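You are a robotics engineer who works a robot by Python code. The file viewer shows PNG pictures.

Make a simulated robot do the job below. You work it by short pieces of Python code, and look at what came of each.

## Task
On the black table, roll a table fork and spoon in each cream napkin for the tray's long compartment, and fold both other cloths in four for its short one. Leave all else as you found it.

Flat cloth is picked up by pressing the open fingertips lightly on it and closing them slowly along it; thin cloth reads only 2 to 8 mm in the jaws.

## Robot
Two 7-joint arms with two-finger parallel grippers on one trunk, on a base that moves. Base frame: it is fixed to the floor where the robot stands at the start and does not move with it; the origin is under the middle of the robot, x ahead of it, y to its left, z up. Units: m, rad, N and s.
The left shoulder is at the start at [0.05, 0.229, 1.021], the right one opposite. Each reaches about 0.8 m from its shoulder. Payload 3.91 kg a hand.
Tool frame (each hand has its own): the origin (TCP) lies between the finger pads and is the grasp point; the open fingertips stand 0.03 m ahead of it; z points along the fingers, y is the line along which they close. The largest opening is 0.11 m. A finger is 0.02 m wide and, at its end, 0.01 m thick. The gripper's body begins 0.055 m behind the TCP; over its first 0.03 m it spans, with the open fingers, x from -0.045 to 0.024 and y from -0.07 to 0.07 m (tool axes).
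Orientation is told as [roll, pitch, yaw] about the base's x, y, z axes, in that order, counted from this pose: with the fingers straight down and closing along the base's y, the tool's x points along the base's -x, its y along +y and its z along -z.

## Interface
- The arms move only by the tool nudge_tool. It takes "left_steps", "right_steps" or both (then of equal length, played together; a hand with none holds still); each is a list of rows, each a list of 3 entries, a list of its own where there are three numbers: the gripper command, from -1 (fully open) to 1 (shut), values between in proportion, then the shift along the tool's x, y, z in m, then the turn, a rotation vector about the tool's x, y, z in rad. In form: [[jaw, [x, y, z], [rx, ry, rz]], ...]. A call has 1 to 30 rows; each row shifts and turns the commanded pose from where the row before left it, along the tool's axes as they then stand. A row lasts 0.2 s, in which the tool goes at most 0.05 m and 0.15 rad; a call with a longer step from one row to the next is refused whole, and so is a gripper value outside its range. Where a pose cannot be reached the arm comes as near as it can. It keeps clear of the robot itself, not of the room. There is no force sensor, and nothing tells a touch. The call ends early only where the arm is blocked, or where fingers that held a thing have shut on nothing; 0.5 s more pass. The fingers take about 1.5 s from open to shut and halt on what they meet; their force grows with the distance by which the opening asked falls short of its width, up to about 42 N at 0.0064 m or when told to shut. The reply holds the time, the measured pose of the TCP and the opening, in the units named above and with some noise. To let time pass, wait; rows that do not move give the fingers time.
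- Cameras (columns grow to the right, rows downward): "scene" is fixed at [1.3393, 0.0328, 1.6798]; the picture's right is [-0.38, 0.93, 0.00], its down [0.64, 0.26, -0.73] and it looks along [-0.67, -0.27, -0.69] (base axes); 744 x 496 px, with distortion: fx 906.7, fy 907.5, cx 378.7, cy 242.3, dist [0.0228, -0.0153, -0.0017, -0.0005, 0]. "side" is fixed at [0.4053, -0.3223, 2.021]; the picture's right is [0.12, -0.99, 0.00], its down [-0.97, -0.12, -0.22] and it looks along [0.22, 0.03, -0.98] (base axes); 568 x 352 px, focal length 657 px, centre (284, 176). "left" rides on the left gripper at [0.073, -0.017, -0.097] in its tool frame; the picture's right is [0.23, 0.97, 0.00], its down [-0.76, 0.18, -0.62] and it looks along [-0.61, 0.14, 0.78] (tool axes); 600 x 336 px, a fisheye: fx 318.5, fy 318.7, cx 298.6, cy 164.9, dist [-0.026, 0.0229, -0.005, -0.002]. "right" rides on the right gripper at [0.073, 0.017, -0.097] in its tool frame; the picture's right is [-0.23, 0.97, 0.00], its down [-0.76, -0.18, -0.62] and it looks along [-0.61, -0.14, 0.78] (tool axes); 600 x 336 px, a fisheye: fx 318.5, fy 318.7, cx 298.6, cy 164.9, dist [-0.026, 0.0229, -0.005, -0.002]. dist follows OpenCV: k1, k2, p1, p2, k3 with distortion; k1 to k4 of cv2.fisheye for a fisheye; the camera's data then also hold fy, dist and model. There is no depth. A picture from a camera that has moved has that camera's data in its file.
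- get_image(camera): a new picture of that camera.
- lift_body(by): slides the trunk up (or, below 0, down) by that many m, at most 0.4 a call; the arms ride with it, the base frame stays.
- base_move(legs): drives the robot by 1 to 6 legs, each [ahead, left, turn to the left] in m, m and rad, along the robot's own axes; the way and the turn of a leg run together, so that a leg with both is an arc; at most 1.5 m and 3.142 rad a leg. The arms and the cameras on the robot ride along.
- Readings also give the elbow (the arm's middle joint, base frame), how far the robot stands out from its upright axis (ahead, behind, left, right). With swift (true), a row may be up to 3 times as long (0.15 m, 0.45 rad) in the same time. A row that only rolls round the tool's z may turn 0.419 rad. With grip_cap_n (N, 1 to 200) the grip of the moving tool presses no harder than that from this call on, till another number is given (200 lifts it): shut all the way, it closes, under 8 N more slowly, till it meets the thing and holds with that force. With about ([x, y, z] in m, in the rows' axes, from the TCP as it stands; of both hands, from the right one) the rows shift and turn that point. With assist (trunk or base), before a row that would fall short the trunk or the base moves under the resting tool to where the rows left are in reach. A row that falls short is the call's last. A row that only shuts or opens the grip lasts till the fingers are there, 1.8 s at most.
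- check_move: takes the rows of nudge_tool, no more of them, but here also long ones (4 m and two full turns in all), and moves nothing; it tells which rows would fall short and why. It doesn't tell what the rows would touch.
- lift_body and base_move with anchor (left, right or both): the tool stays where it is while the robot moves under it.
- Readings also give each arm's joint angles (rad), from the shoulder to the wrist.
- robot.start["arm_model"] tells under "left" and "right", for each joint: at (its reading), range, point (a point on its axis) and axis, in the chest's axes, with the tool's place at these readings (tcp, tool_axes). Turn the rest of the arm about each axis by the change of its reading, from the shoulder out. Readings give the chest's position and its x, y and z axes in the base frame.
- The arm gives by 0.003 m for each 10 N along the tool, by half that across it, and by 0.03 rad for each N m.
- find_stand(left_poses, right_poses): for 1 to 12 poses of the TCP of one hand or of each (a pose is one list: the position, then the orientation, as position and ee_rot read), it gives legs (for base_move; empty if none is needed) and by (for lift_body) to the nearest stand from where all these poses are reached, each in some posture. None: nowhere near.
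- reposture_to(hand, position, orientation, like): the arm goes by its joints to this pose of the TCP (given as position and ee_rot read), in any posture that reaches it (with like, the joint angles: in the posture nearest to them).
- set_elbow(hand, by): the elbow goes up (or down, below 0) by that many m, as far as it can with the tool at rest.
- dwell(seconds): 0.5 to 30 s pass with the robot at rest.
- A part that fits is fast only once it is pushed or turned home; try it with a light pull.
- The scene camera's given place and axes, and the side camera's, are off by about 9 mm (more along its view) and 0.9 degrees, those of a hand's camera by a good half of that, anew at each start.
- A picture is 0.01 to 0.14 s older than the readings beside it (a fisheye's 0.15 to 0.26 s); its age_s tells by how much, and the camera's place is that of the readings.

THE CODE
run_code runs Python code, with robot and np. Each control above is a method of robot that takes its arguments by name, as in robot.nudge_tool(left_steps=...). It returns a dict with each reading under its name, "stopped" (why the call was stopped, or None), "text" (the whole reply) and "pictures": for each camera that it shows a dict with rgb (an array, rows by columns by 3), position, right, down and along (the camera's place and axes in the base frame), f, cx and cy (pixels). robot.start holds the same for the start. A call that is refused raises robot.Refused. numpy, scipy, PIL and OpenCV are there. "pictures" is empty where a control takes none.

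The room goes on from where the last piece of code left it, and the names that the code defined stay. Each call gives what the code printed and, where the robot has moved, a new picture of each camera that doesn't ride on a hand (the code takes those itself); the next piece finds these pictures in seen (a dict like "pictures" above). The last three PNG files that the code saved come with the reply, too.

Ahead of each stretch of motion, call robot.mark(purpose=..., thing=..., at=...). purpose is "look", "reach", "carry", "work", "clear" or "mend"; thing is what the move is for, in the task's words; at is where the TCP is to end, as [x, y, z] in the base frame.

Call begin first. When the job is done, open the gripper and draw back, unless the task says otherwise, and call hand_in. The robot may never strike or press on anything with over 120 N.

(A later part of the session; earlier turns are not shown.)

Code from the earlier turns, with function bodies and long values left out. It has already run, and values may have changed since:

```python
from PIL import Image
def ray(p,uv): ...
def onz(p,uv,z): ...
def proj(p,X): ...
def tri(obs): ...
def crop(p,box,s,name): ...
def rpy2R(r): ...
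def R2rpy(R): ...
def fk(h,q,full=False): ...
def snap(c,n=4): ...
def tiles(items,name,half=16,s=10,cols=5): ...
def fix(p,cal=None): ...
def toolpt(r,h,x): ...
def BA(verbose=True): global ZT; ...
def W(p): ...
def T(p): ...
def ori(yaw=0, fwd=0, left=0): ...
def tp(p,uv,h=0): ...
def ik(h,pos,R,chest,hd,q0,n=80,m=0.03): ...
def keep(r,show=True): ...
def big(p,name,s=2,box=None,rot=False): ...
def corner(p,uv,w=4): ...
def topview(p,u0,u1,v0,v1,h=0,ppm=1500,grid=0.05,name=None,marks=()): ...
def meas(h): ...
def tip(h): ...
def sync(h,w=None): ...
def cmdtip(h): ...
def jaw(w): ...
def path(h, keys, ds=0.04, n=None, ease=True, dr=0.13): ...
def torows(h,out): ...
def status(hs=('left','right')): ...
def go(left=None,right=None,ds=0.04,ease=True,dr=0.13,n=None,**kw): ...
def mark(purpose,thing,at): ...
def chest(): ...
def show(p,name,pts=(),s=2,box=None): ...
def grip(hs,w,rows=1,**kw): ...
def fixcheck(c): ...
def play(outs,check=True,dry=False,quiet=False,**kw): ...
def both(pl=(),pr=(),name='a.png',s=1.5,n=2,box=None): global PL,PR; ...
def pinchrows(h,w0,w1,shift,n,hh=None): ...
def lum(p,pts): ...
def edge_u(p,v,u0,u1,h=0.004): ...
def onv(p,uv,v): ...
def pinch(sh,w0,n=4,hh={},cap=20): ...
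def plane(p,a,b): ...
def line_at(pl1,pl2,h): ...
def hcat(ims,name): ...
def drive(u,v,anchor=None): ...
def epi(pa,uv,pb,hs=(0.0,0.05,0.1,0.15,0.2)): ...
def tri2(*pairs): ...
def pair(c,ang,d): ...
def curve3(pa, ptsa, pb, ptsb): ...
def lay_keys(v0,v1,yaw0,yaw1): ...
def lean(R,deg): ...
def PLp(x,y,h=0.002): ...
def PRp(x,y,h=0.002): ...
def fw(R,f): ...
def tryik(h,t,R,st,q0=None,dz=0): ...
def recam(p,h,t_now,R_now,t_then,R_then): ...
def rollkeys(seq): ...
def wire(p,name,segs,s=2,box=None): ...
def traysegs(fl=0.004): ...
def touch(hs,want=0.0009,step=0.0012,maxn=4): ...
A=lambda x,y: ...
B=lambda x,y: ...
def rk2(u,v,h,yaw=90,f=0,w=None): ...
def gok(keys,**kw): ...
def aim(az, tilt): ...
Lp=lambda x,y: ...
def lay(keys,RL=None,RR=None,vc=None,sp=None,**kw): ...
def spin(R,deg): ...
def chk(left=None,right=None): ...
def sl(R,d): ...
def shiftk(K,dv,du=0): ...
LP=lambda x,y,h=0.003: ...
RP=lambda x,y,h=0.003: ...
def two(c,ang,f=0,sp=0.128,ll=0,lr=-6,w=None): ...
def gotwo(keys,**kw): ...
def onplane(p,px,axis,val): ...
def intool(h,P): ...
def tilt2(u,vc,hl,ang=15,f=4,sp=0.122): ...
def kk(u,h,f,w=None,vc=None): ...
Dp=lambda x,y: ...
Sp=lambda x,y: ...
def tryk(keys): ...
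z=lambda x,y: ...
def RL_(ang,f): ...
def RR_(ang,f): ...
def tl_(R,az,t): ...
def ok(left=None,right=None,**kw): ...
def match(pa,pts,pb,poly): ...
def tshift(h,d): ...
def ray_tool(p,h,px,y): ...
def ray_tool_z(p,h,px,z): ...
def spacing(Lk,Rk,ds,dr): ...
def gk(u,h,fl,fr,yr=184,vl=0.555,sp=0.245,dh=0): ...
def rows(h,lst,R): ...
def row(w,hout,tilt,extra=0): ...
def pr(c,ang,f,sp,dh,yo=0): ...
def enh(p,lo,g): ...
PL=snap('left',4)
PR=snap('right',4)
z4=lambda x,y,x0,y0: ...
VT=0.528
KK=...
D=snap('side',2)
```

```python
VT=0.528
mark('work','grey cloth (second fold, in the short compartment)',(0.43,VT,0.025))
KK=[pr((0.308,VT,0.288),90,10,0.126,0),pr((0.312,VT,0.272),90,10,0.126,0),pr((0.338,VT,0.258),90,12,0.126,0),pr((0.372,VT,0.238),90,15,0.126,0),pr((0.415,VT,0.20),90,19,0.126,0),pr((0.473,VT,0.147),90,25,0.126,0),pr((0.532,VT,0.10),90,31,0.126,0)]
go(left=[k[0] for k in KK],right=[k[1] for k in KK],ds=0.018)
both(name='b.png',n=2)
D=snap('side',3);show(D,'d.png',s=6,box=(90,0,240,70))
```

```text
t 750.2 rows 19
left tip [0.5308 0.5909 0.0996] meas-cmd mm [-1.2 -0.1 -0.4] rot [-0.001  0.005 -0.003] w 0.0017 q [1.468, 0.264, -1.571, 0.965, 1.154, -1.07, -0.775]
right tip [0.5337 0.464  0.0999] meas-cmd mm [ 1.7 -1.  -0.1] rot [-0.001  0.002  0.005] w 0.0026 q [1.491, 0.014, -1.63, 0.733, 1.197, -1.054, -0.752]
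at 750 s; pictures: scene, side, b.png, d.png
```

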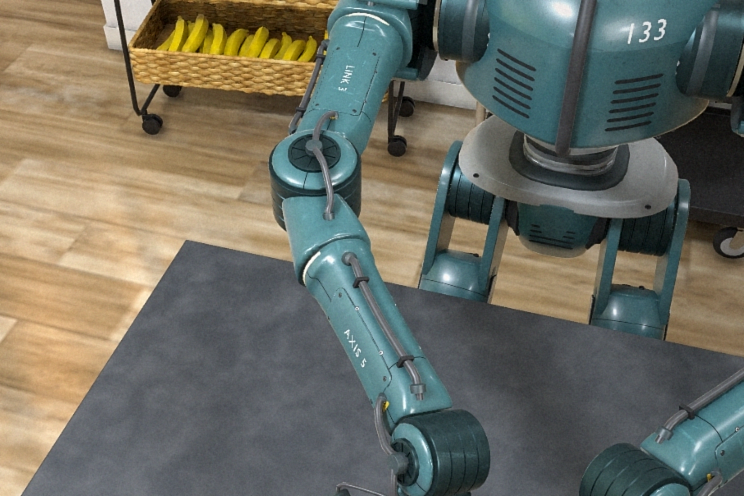

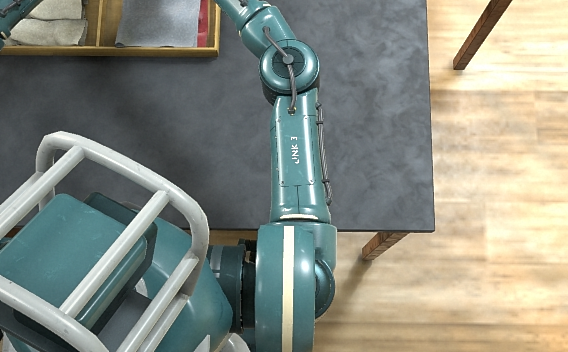

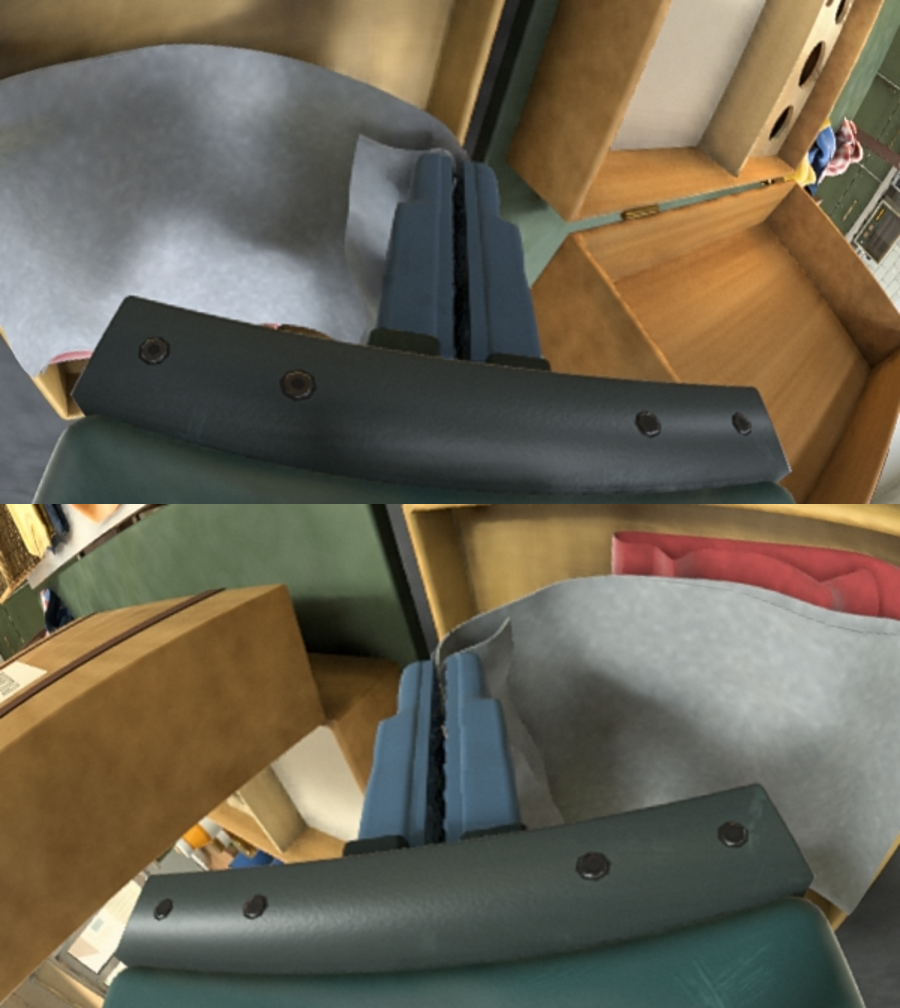

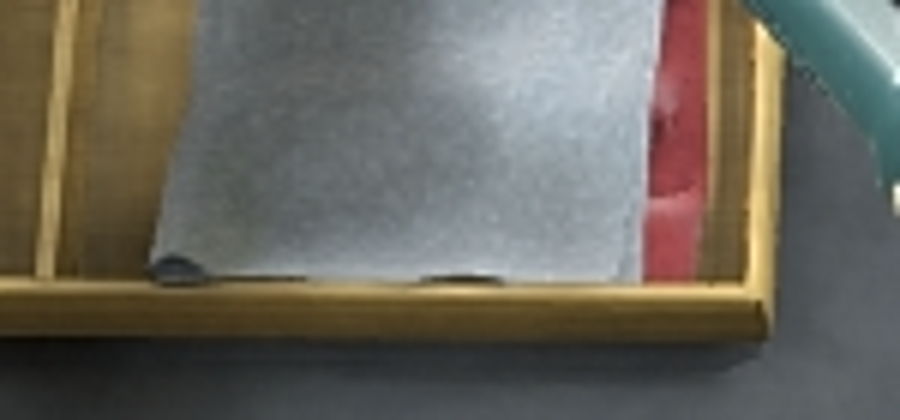

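```python
KK=[pr((0.557,VT,0.099),90,35,0.126,0)]
print(ok(left=[k[0] for k in KK],right=[k[1] for k in KK],n=4))
go(left=[k[0] for k in KK],right=[k[1] for k in KK],n=4)
both(name='b.png',n=2)
D=snap('side',3);show(D,'d.png',s=6,box=(90,0,240,70))
```

```text
4 every row is in reach 
t 751.7 rows 4
left tip [0.5556 0.5912 0.0992] meas-cmd mm [-1.4  0.2  0.2] rot [-0.001  0.003 -0.003] w 0.0017 q [1.454, 0.216, -1.567, 0.857, 1.114, -0.988, -0.805]
right tip [0.5577 0.4645 0.0992] meas-cmd mm [ 0.7 -0.5  0.2] rot [-0.003  0.     0.005] w 0.0026 q [1.47, -0.051, -1.627, 0.588, 1.166, -0.965, -0.803]
at 752 s; pictures: scene, side, b.png, d.png
```

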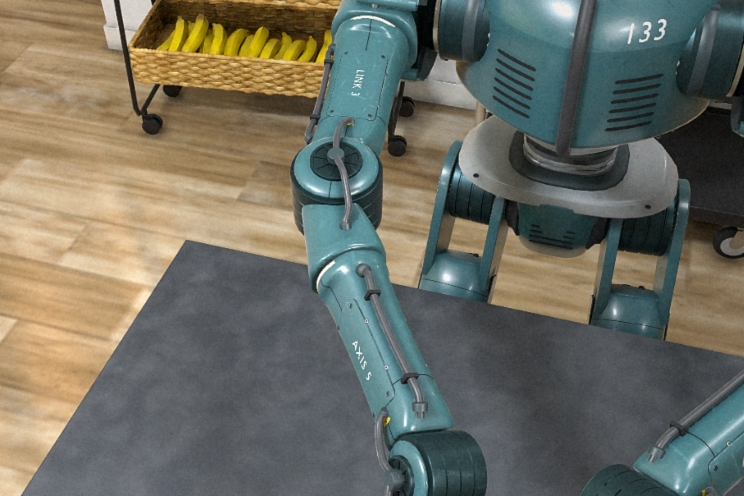

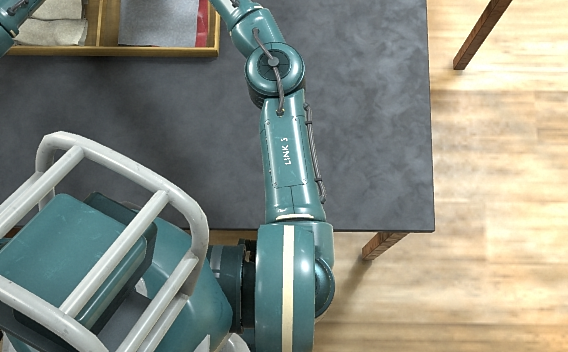

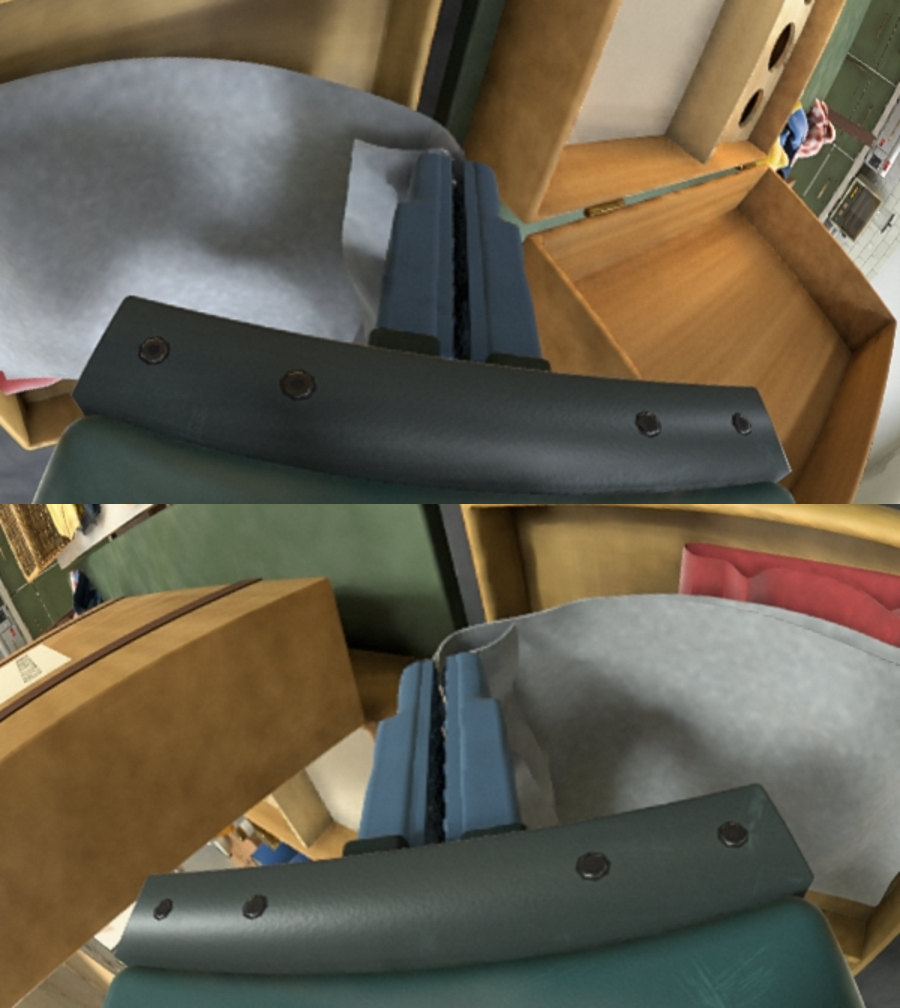

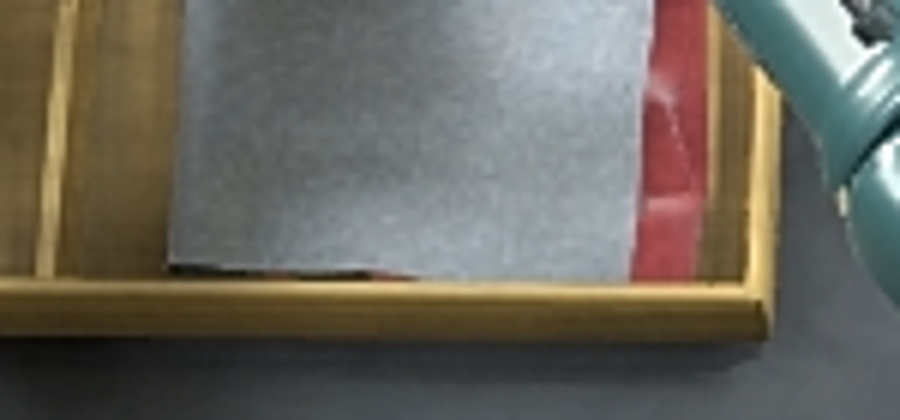

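```python
def kL(u,v,h,f): return ((u,v,h),fw(lean(ori(-90),-2),f),None)
def kR(u,v,h,f): return ((u,v,h),fw(lean(ori(90),-2),f),None)
Lk=[kL(0.54,0.594,0.088,31),kL(0.505,0.597,0.092,21),kL(0.465,0.599,0.082,8),kL(0.434,0.60,0.067,-3),kL(0.433,0.60,0.052,-4),kL(0.441,0.60,0.036,-2)]
Rk=[kR(0.537,0.468,0.092,31),kR(0.497,0.471,0.10,20),kR(0.45,0.474,0.089,6),kR(0.413,0.476,0.069,-5),kR(0.412,0.476,0.053,-6),kR(0.421,0.476,0.036,-3)]
print(ok(left=Lk,right=Rk,ds=0.013,dr=0.07),spacing(Lk,Rk,0.013,0.07))
go(left=Lk,right=Rk,ds=0.013,dr=0.07)
PL=snap('left',4);PR=snap('right',4)
show(enh(PL,30,1.5),'l.png',s=4,box=(140,30,450,210));show(enh(PR,60,1.5),'r.png',s=4,box=(145,30,455,210))
D=snap('side',3);show(D,'d.png',s=6,box=(90,0,240,70))
```

```text
16 every row is in reach  [0.126 0.126 0.126 0.126 0.127 0.126 0.126 0.126 0.126 0.126 0.126 0.126 0.126 0.126 0.126 0.126]
t 755.2 rows 16
left tip [0.4393 0.5998 0.0364] meas-cmd mm [-1.7 -0.2  0.4] rot [-0.004  0.    -0.001] w 0.0017 q [1.393, 0.145, -1.496, 0.668, 1.473, -1.475, -1.049]
right tip [0.4224 0.4748 0.0358] meas-cmd mm [ 1.4 -1.2 -0.2] rot [-0.002 -0.005  0.004] w 0.0026 q [1.4, -0.129, -1.52, 0.459, 1.484, -1.473, -0.99]
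at 755 s; pictures: scene, side, l.png, r.png, d.png
```

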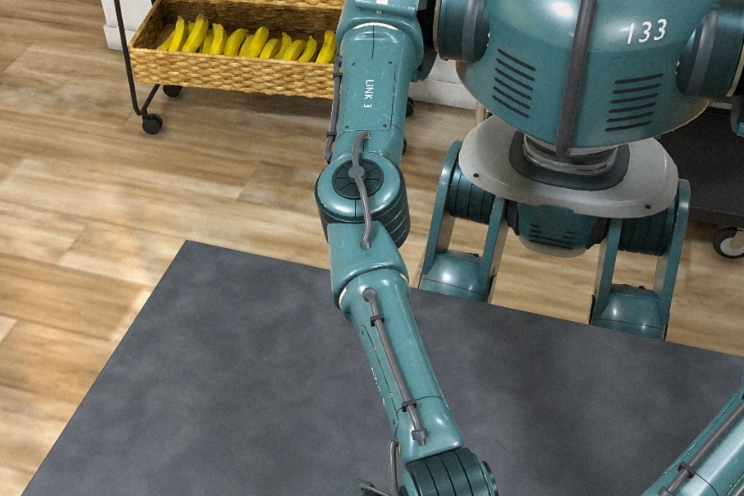

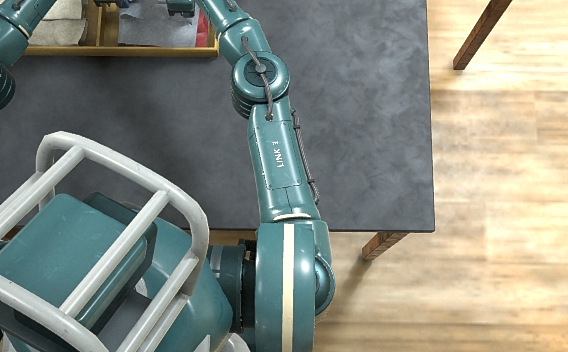

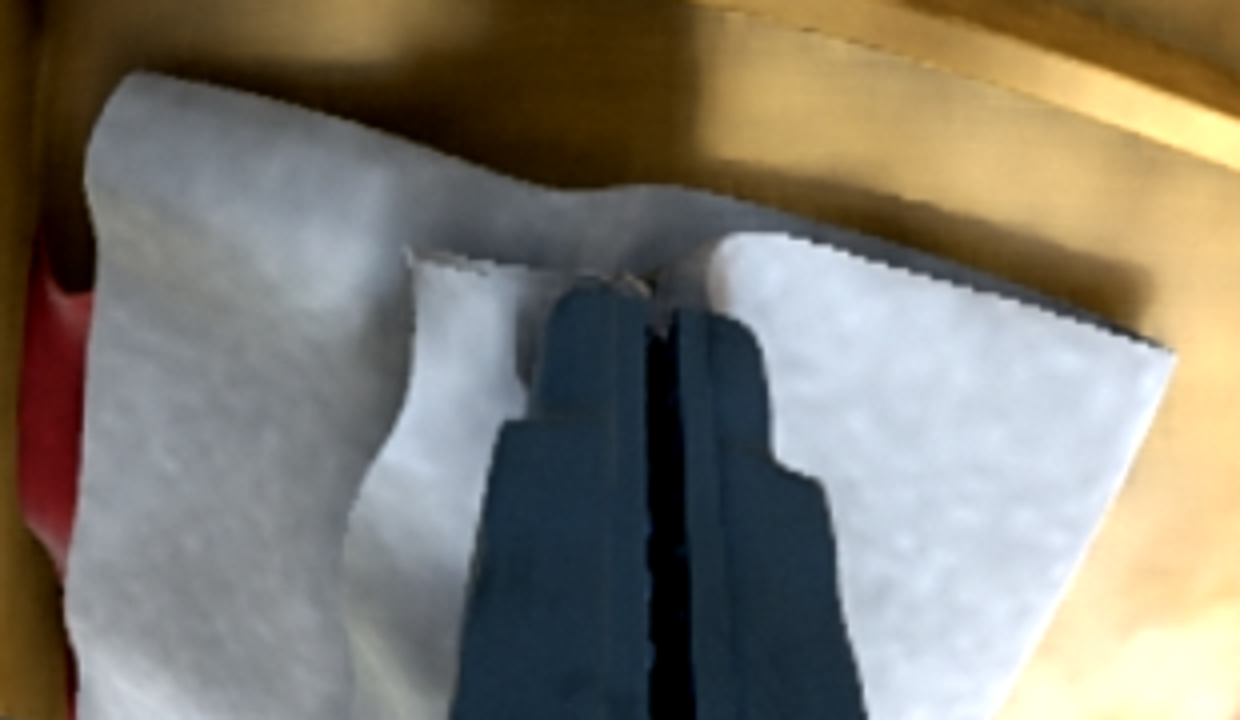

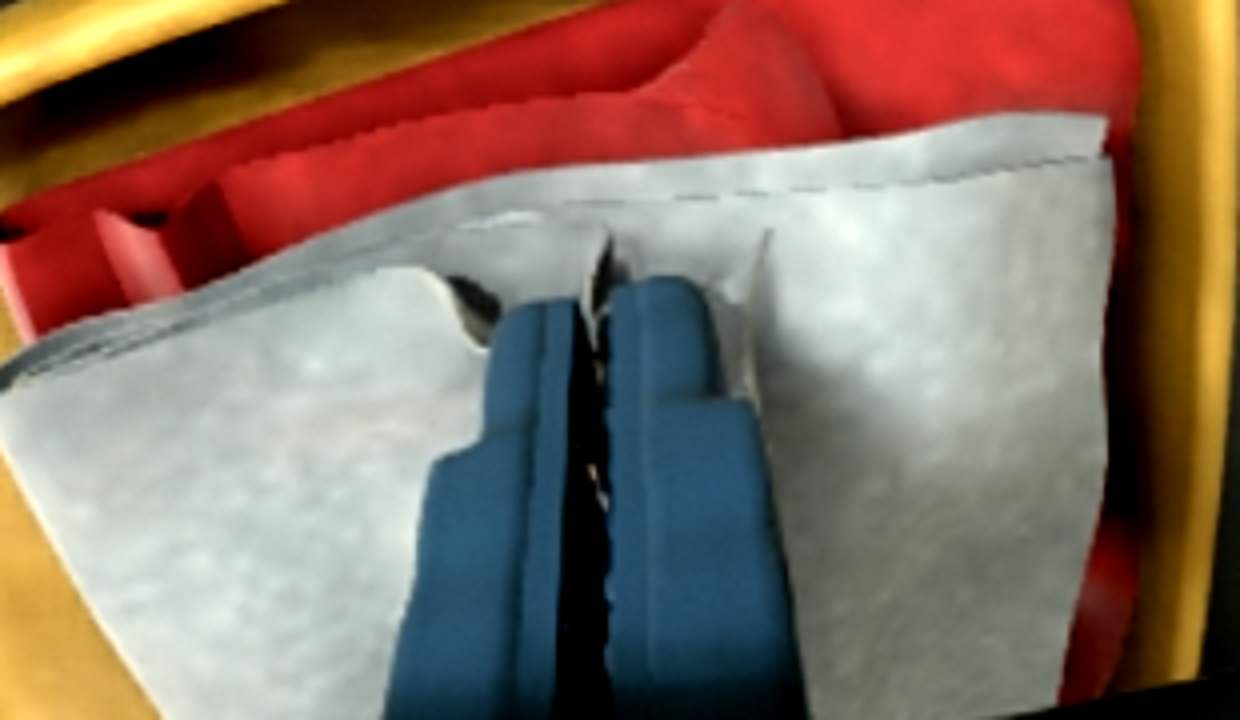

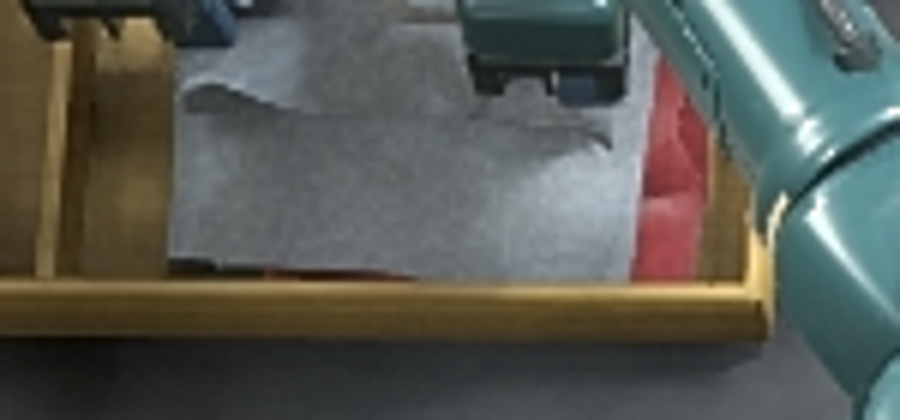

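```python
print('L fold',tp(PL,z4(1175,352,140,30),0.016),'BL',tp(PL,z4(135,72,140,30),0.014),'tail',tp(PL,z4(410,250,140,30),0.026))
print('R fold',tp(PR,z4(-8,388,145,30),0.018),'BR',tp(PR,z4(1107,115,145,30),0.018),'tail',tp(PR,z4(770,232,145,30),0.026))
print(tri2((PL,z4(410,250,140,30)),(D,z(185,103))),tri2((PR,z4(770,232,145,30)),(D,z(610,150))),tri2((PL,z4(135,72,140,30)),(D,z(170,257))))
```

```text
L fold [[0.5124 0.6118 0.016 ]] BL [[0.3691 0.6171 0.014 ]] tail [[0.4099 0.605  0.026 ]]
R fold [[0.5105 0.4652 0.018 ]] BR [[0.3542 0.4638 0.018 ]] tail [[0.401  0.4676 0.026 ]]
(array([0.4104, 0.6063, 0.0287]), [0.0002, 0.0002]) (array([0.4   , 0.4689, 0.021 ]), [0.0014, 0.0014]) (array([0.3663, 0.6139, 0.0066]), [0.0002, 0.0002])
at 755 s; pictures: none, as the robot has not moved
```

```python
mark('work','grey cloth (smooth the pleats flat)',(0.41,0.537,0.013))
go(left=[kL(0.442,0.599,0.024,-1),kL(0.442,0.598,0.0125,-0.7)],right=[kR(0.422,0.476,0.024,-1.5),kR(0.422,0.476,0.0135,-0.7)],n=4)
PL=snap('left',3);PR=snap('right',3)
show(enh(PL,30,1.5),'l.png',s=4,box=(140,30,450,210));show(enh(PR,60,1.5),'r.png',s=4,box=(145,30,455,210))
```

```text
t 756.6 rows 4
left tip [0.44   0.5976 0.0146] meas-cmd mm [-2.  -0.4  2.1] rot [-0.002 -0.002 -0.002] w 0.0017 q [1.354, 0.138, -1.501, 0.663, 1.443, -1.419, -1.045]
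right tip [0.4237 0.4753 0.0179] meas-cmd mm [ 1.7 -0.7  4.4] rot [ 0.002 -0.001  0.004] w 0.0026 q [1.367, -0.108, -1.527, 0.503, 1.452, -1.414, -0.963]
at 757 s; pictures: scene, side, l.png, r.png
```

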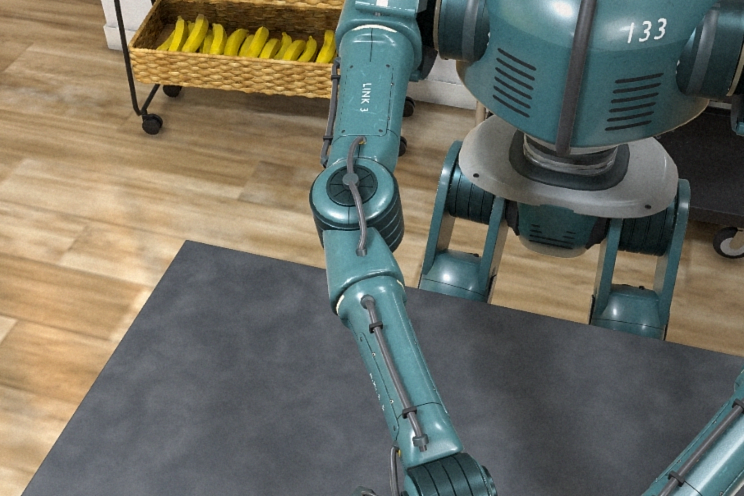

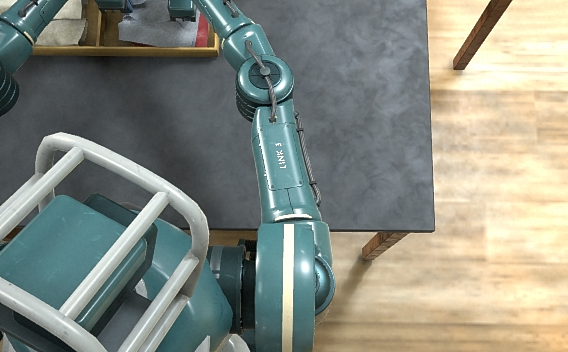

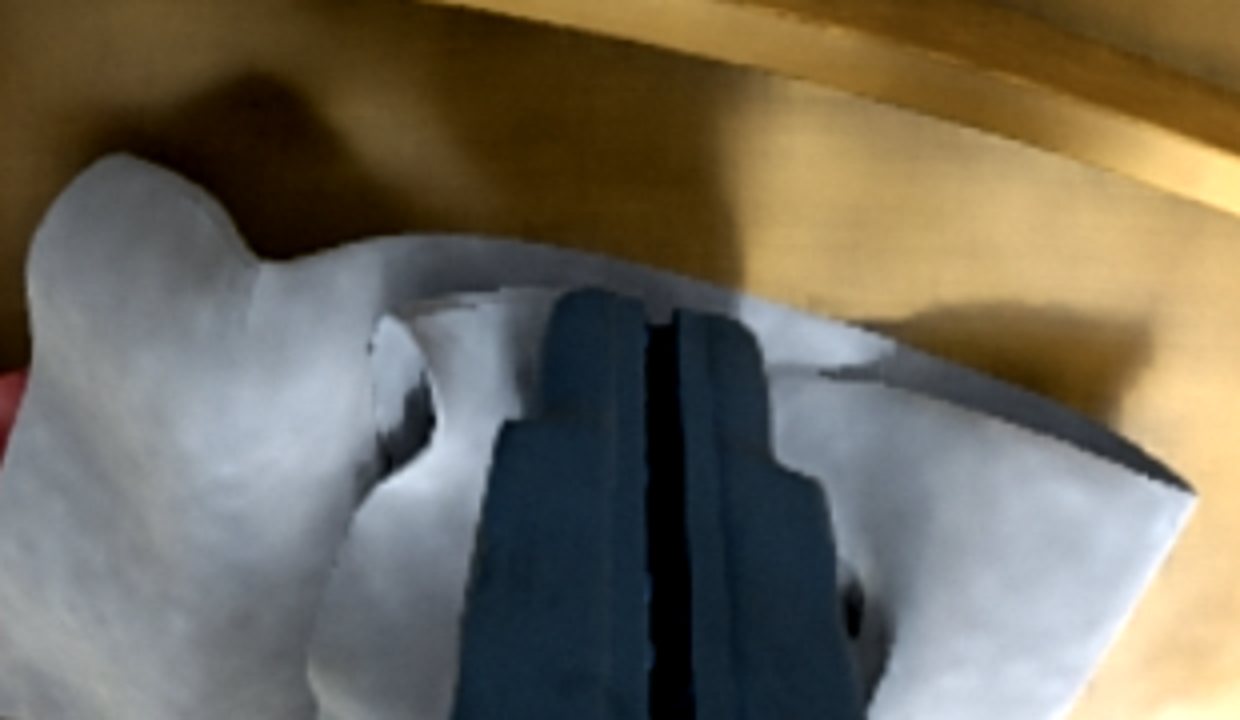

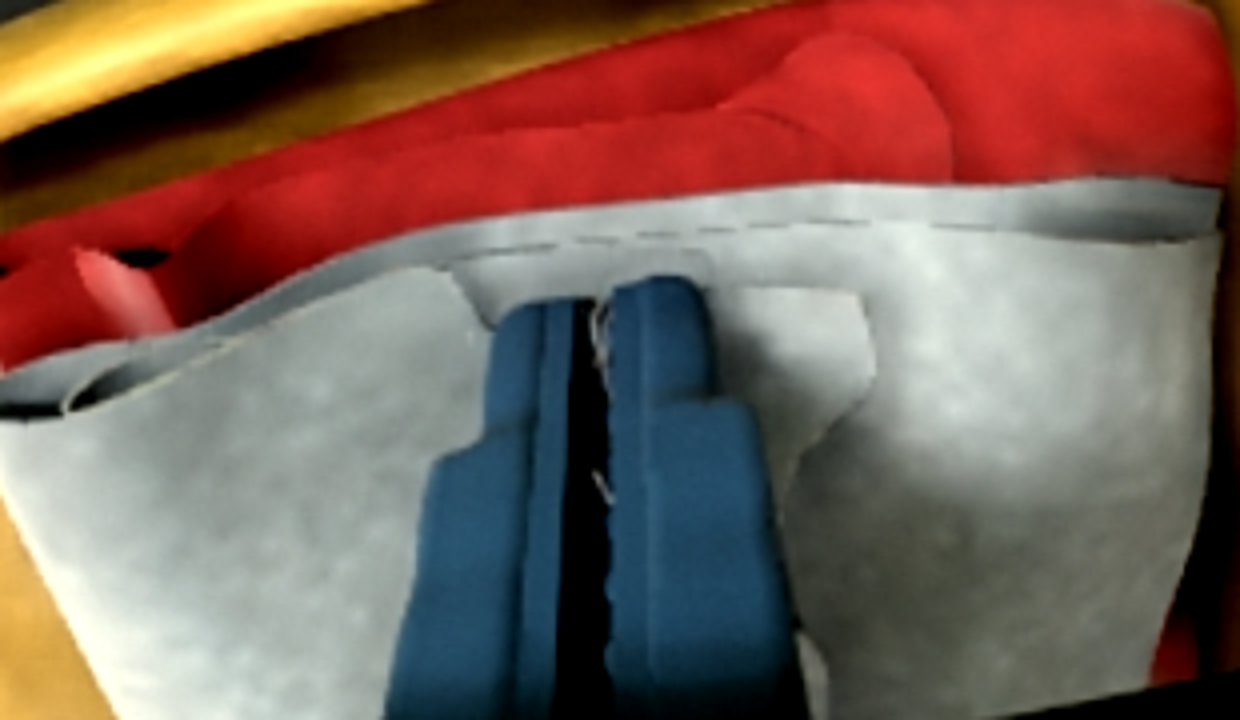

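```python
outs={'left':[],'right':[]};n=8
for i in range(1,n+1):
    a=i/n
    p,R,_=kL(0.442-0.021*a,0.598,0.0133,-1.0);outs['left'].append((W(np.array(p))-0.03*R[:,2],R,0.002+0.042*a))
    p,R,_=kR(0.422-0.0165*a,0.476,0.0163,-1.0);outs['right'].append((W(np.array(p))-0.03*R[:,2],R,0.002+0.033*a))
play(outs,grip_cap_n=200)
PL=snap('left',3);PR=snap('right',3)
show(enh(PL,30,1.5),'l.png',s=4,box=(140,30,480,220));show(enh(PR,60,1.5),'r.png',s=4,box=(125,30,465,220))
```

```text
t 758.8 rows 8
left tip [0.42   0.5981 0.0145] meas-cmd mm [-1.   0.1  1.2] rot [-0.    -0.001 -0.001] w 0.0436 q [1.358, 0.23, -1.539, 0.864, 1.461, -1.415, -0.934]
right tip [0.407  0.4753 0.0163] meas-cmd mm [ 1.5 -0.7  0. ] rot [-0.001 -0.007  0.003] w 0.0347 q [1.374, -0.014, -1.583, 0.719, 1.478, -1.403, -0.838]
at 759 s; pictures: scene, side, l.png, r.png
```

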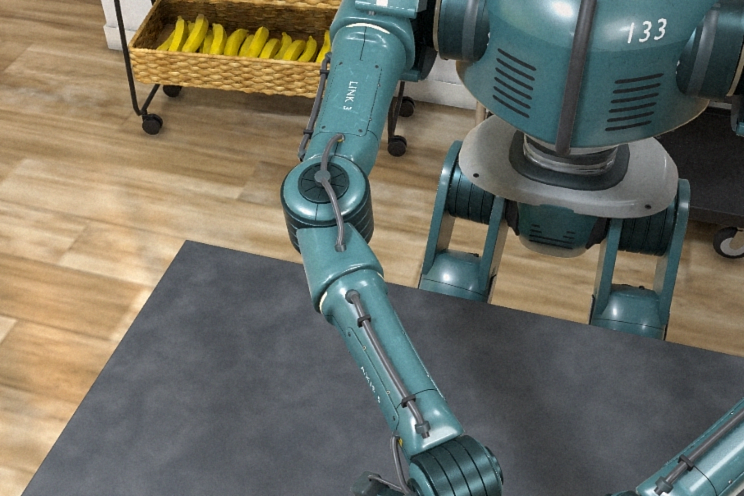

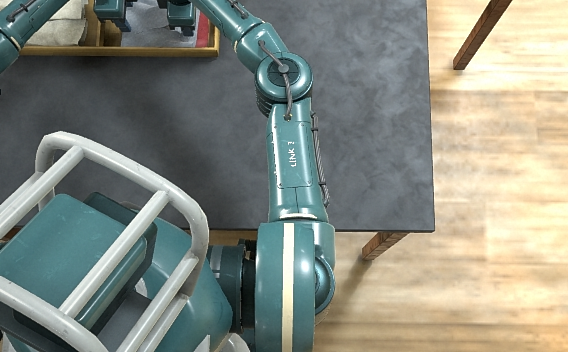

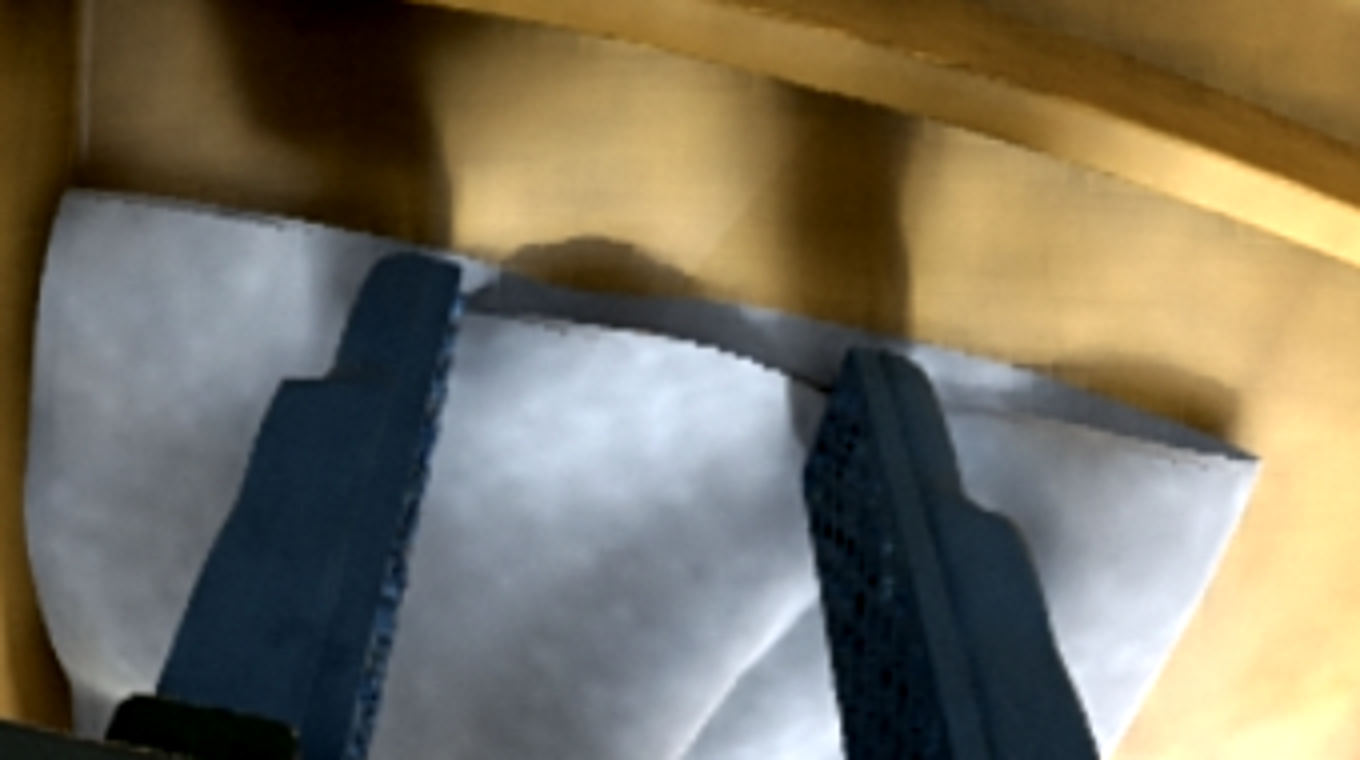

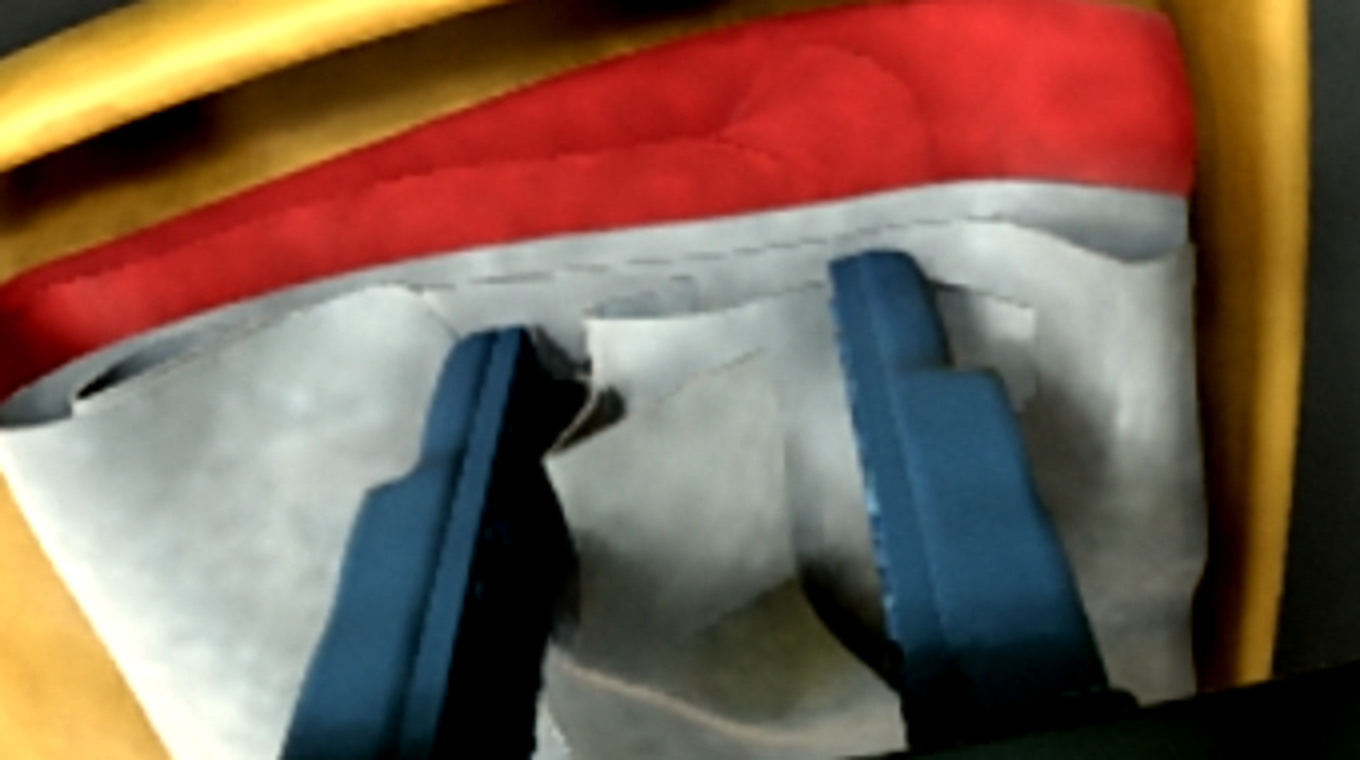

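```python
mark('clear','grey cloth',(0.41,0.537,0.12))
go(left=[kL(0.42,0.598,0.045,0)[:2]+(0.05,),kL(0.41,0.612,0.12,5)[:2]+(0.06,)],right=[kR(0.406,0.476,0.045,0)[:2]+(0.042,),kR(0.405,0.462,0.12,6)[:2]+(0.06,)],ds=0.026)
PL=snap('left',4);PR=snap('right',4)
show(enh(PL,20,1.3),'l.png',s=4.5,box=(180,0,440,210));show(enh(PR,40,1.3),'r.png',s=4.5,box=(180,0,440,210))
D=snap('side',3);show(D,'d.png',s=6,box=(90,0,240,70))
```

```text
t 760.9 rows 6
left tip [0.4092 0.6124 0.121 ] meas-cmd mm [-0.8  0.4  1. ] rot [ 0.002 -0.002 -0.001] w 0.0587 q [1.52, 0.41, -1.499, 1.215, 1.47, -1.517, -0.768]
right tip [0.4059 0.4612 0.1203] meas-cmd mm [ 0.9 -0.8  0.3] rot [-0.003 -0.002  0.003] w 0.0604 q [1.543, 0.159, -1.541, 1.072, 1.47, -1.491, -0.663]
at 761 s; pictures: scene, side, l.png, r.png, d.png
```

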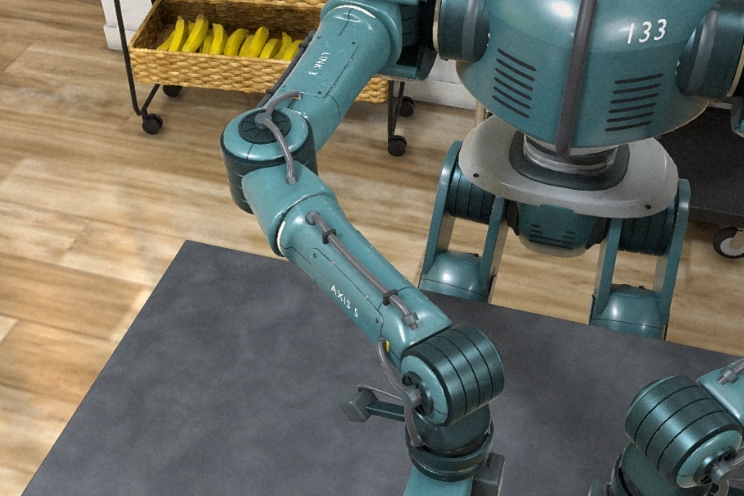

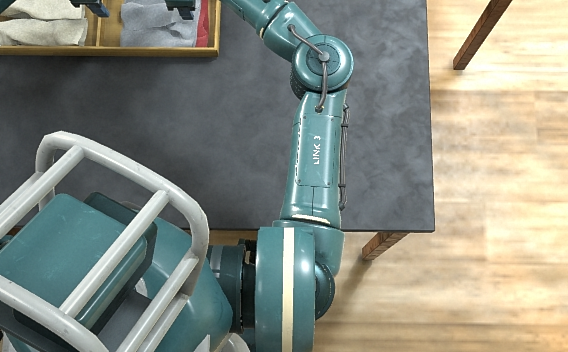

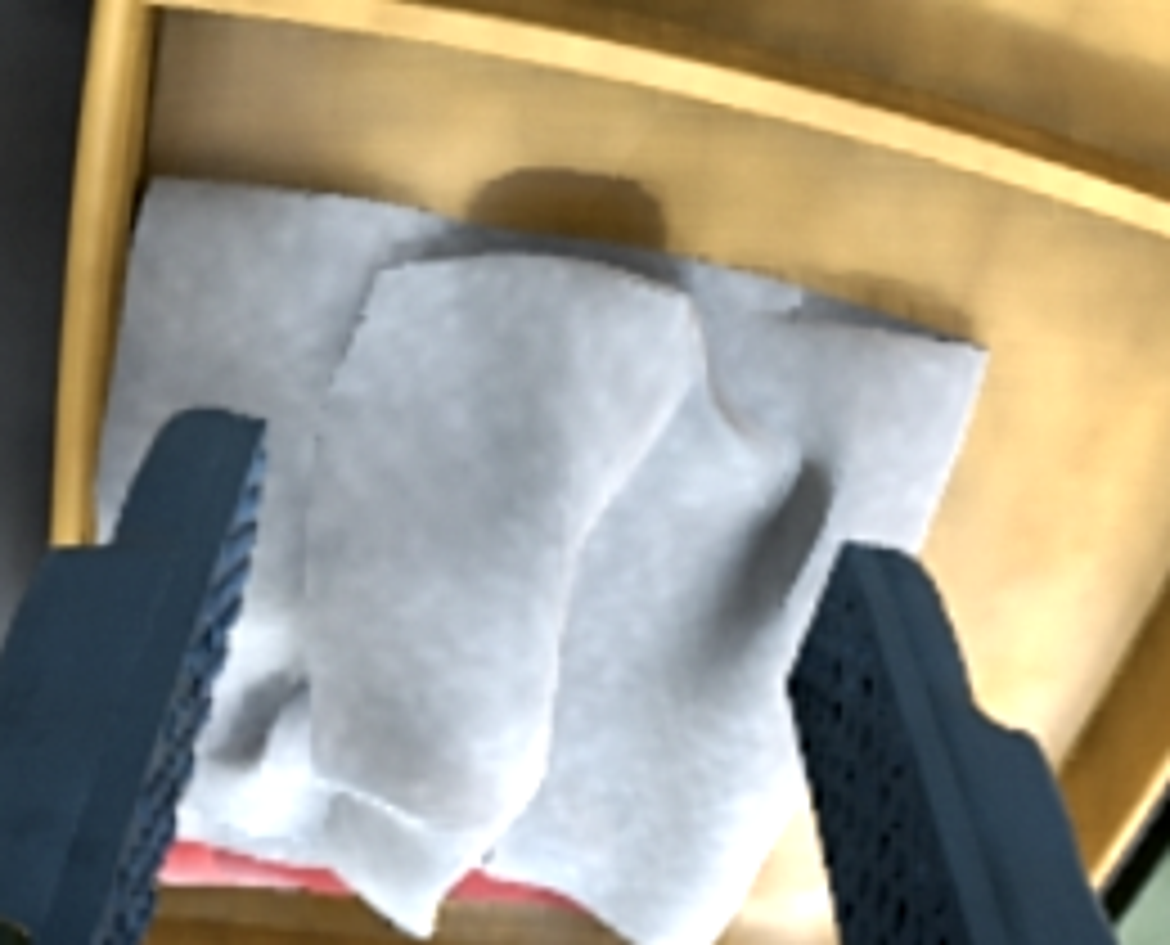

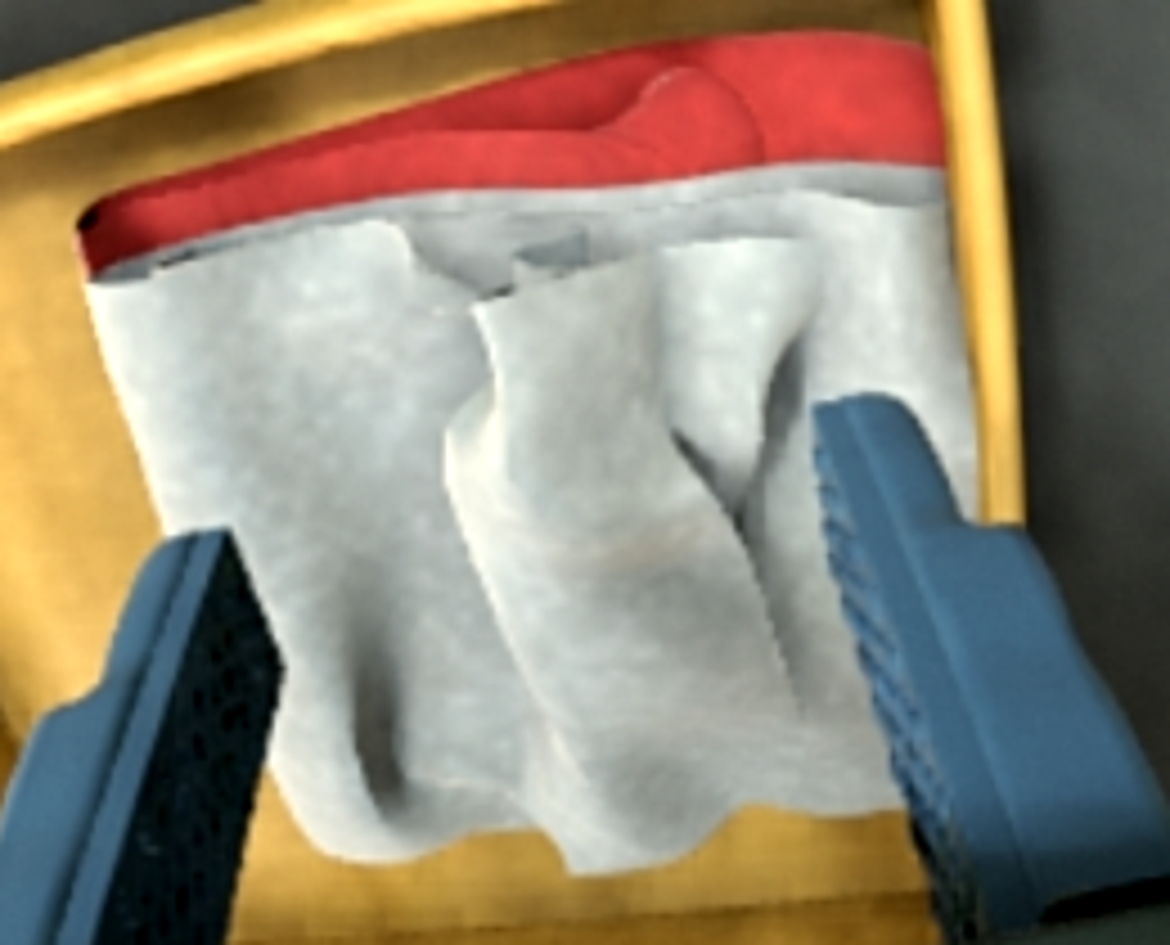

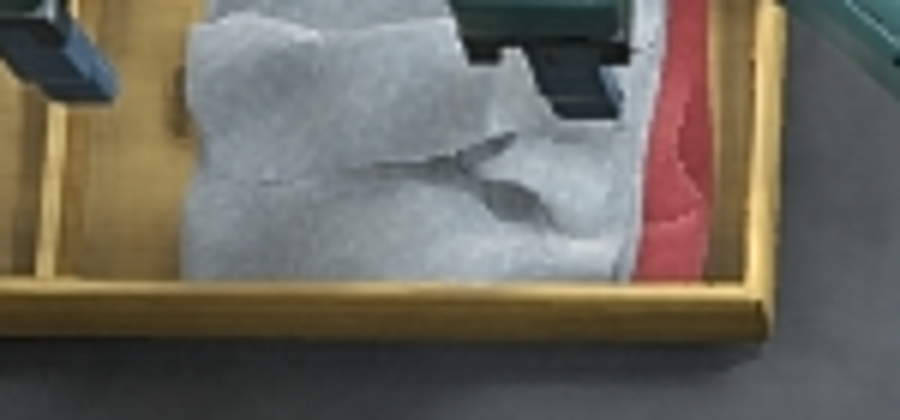

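```python
a=topview(PL,0.33,0.56,0.41,0.66,h=0.02,ppm=2400,grid=0.02);b=topview(PR,0.33,0.56,0.41,0.66,h=0.02,ppm=2400,grid=0.02)
c=Image.new('RGB',(a.width*2,a.height));c.paste(a,(0,0));c.paste(b,(a.width,0));c.save('t.png')
q=lambda x,y:(180+x/4.5-.5,y/4.5-.5)
print('crest L',tri2((PL,q(688,297)),(PR,q(572,872))))
print('crest R',tri2((PL,q(430,938)),(PR,q(474,303))))
print('hem L',tri2((PL,q(380,270)),(PR,q(770,805))),tp(PL,q(380,270),0.018))
print('T corner',tp(PR,q(655,250),0.022),'B corner',tp(PR,q(812,240),0.02))
print('fold L',tp(PL,q(988,350),0.014),'fold R',tp(PR,q(88,282),0.02),'BL',tp(PL,q(150,178),0.008))
```

```text
crest L (array([0.4425, 0.6083, 0.0262]), [0.0014, 0.0014])
crest R (array([0.4257, 0.4655, 0.0429]), [0.0011, 0.0011])
hem L (array([0.3948, 0.6001, 0.0188]), [0.0009, 0.0009]) [[0.3939 0.5999 0.018 ]]
T corner [[0.3978 0.4697 0.022 ]] B corner [[0.372  0.4726 0.02  ]]
fold L [[0.5065 0.6068 0.014 ]] fold R [[0.4978 0.455  0.02  ]] BL [[0.3524 0.6071 0.008 ]]
at 761 s; pictures: t.png
```

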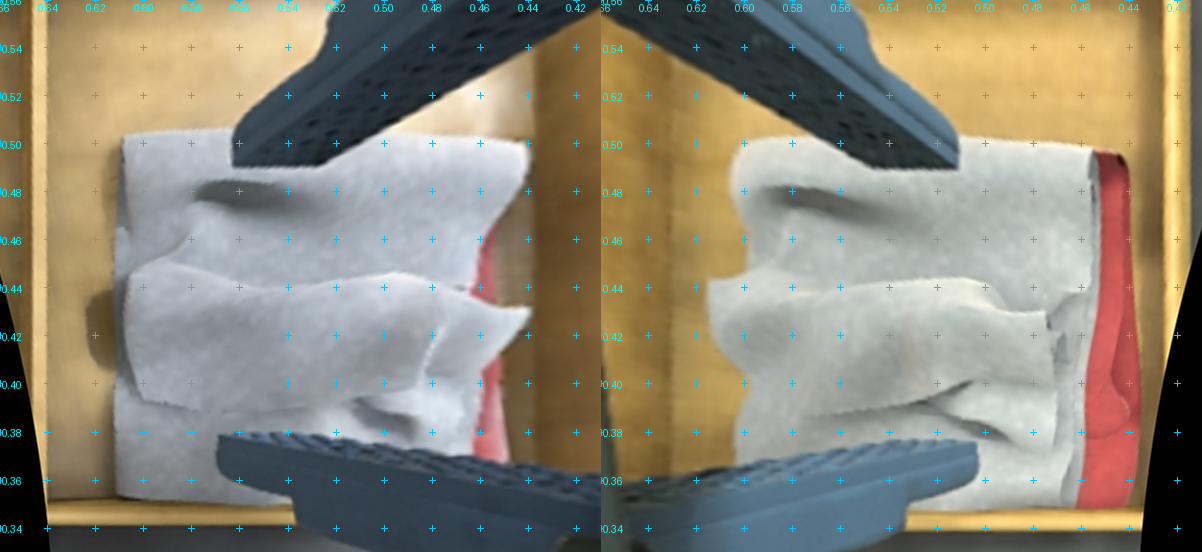

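```python
mark('work','grey cloth (smooth its top layer flat)',(0.415,0.535,0.013))
def kw_(k,w): return k[:2]+(w,)
Lk=[kw_(kL(0.428,0.595,0.06,-1),0.055),kw_(kL(0.434,0.592,0.03,-1),0.053),kw_(kL(0.434,0.592,0.0125,-0.8),0.053)]
Rk=[kw_(kR(0.424,0.475,0.065,-1),0.05),kw_(kR(0.4285,0.479,0.035,-1),0.044),kw_(kR(0.4285,0.479,0.0138,-0.8),0.044)]
print(ok(left=Lk,right=Rk,ds=0.018))
go(left=Lk,right=Rk,ds=0.018)
PL=snap('left',3);PR=snap('right',3)
show(enh(PL,30,1.5),'l.png',s=4,box=(140,30,480,220));show(enh(PR,60,1.5),'r.png',s=4,box=(125,30,465,220))
```

```text
8 every row is in reach 
t 763.3 rows 8
left tip [0.432  0.5913 0.0142] meas-cmd mm [-2.  -0.7  1.7] rot [ 0.002 -0.002 -0.001] w 0.0535 q [1.353, 0.157, -1.511, 0.731, 1.443, -1.422, -0.993]
right tip [0.43   0.4784 0.0166] meas-cmd mm [ 1.5 -0.6  2.8] rot [-0.002 -0.005  0.003] w 0.0436 q [1.37, -0.182, -1.527, 0.361, 1.461, -1.405, -1.033]
at 763 s; pictures: scene, side, l.png, r.png
```

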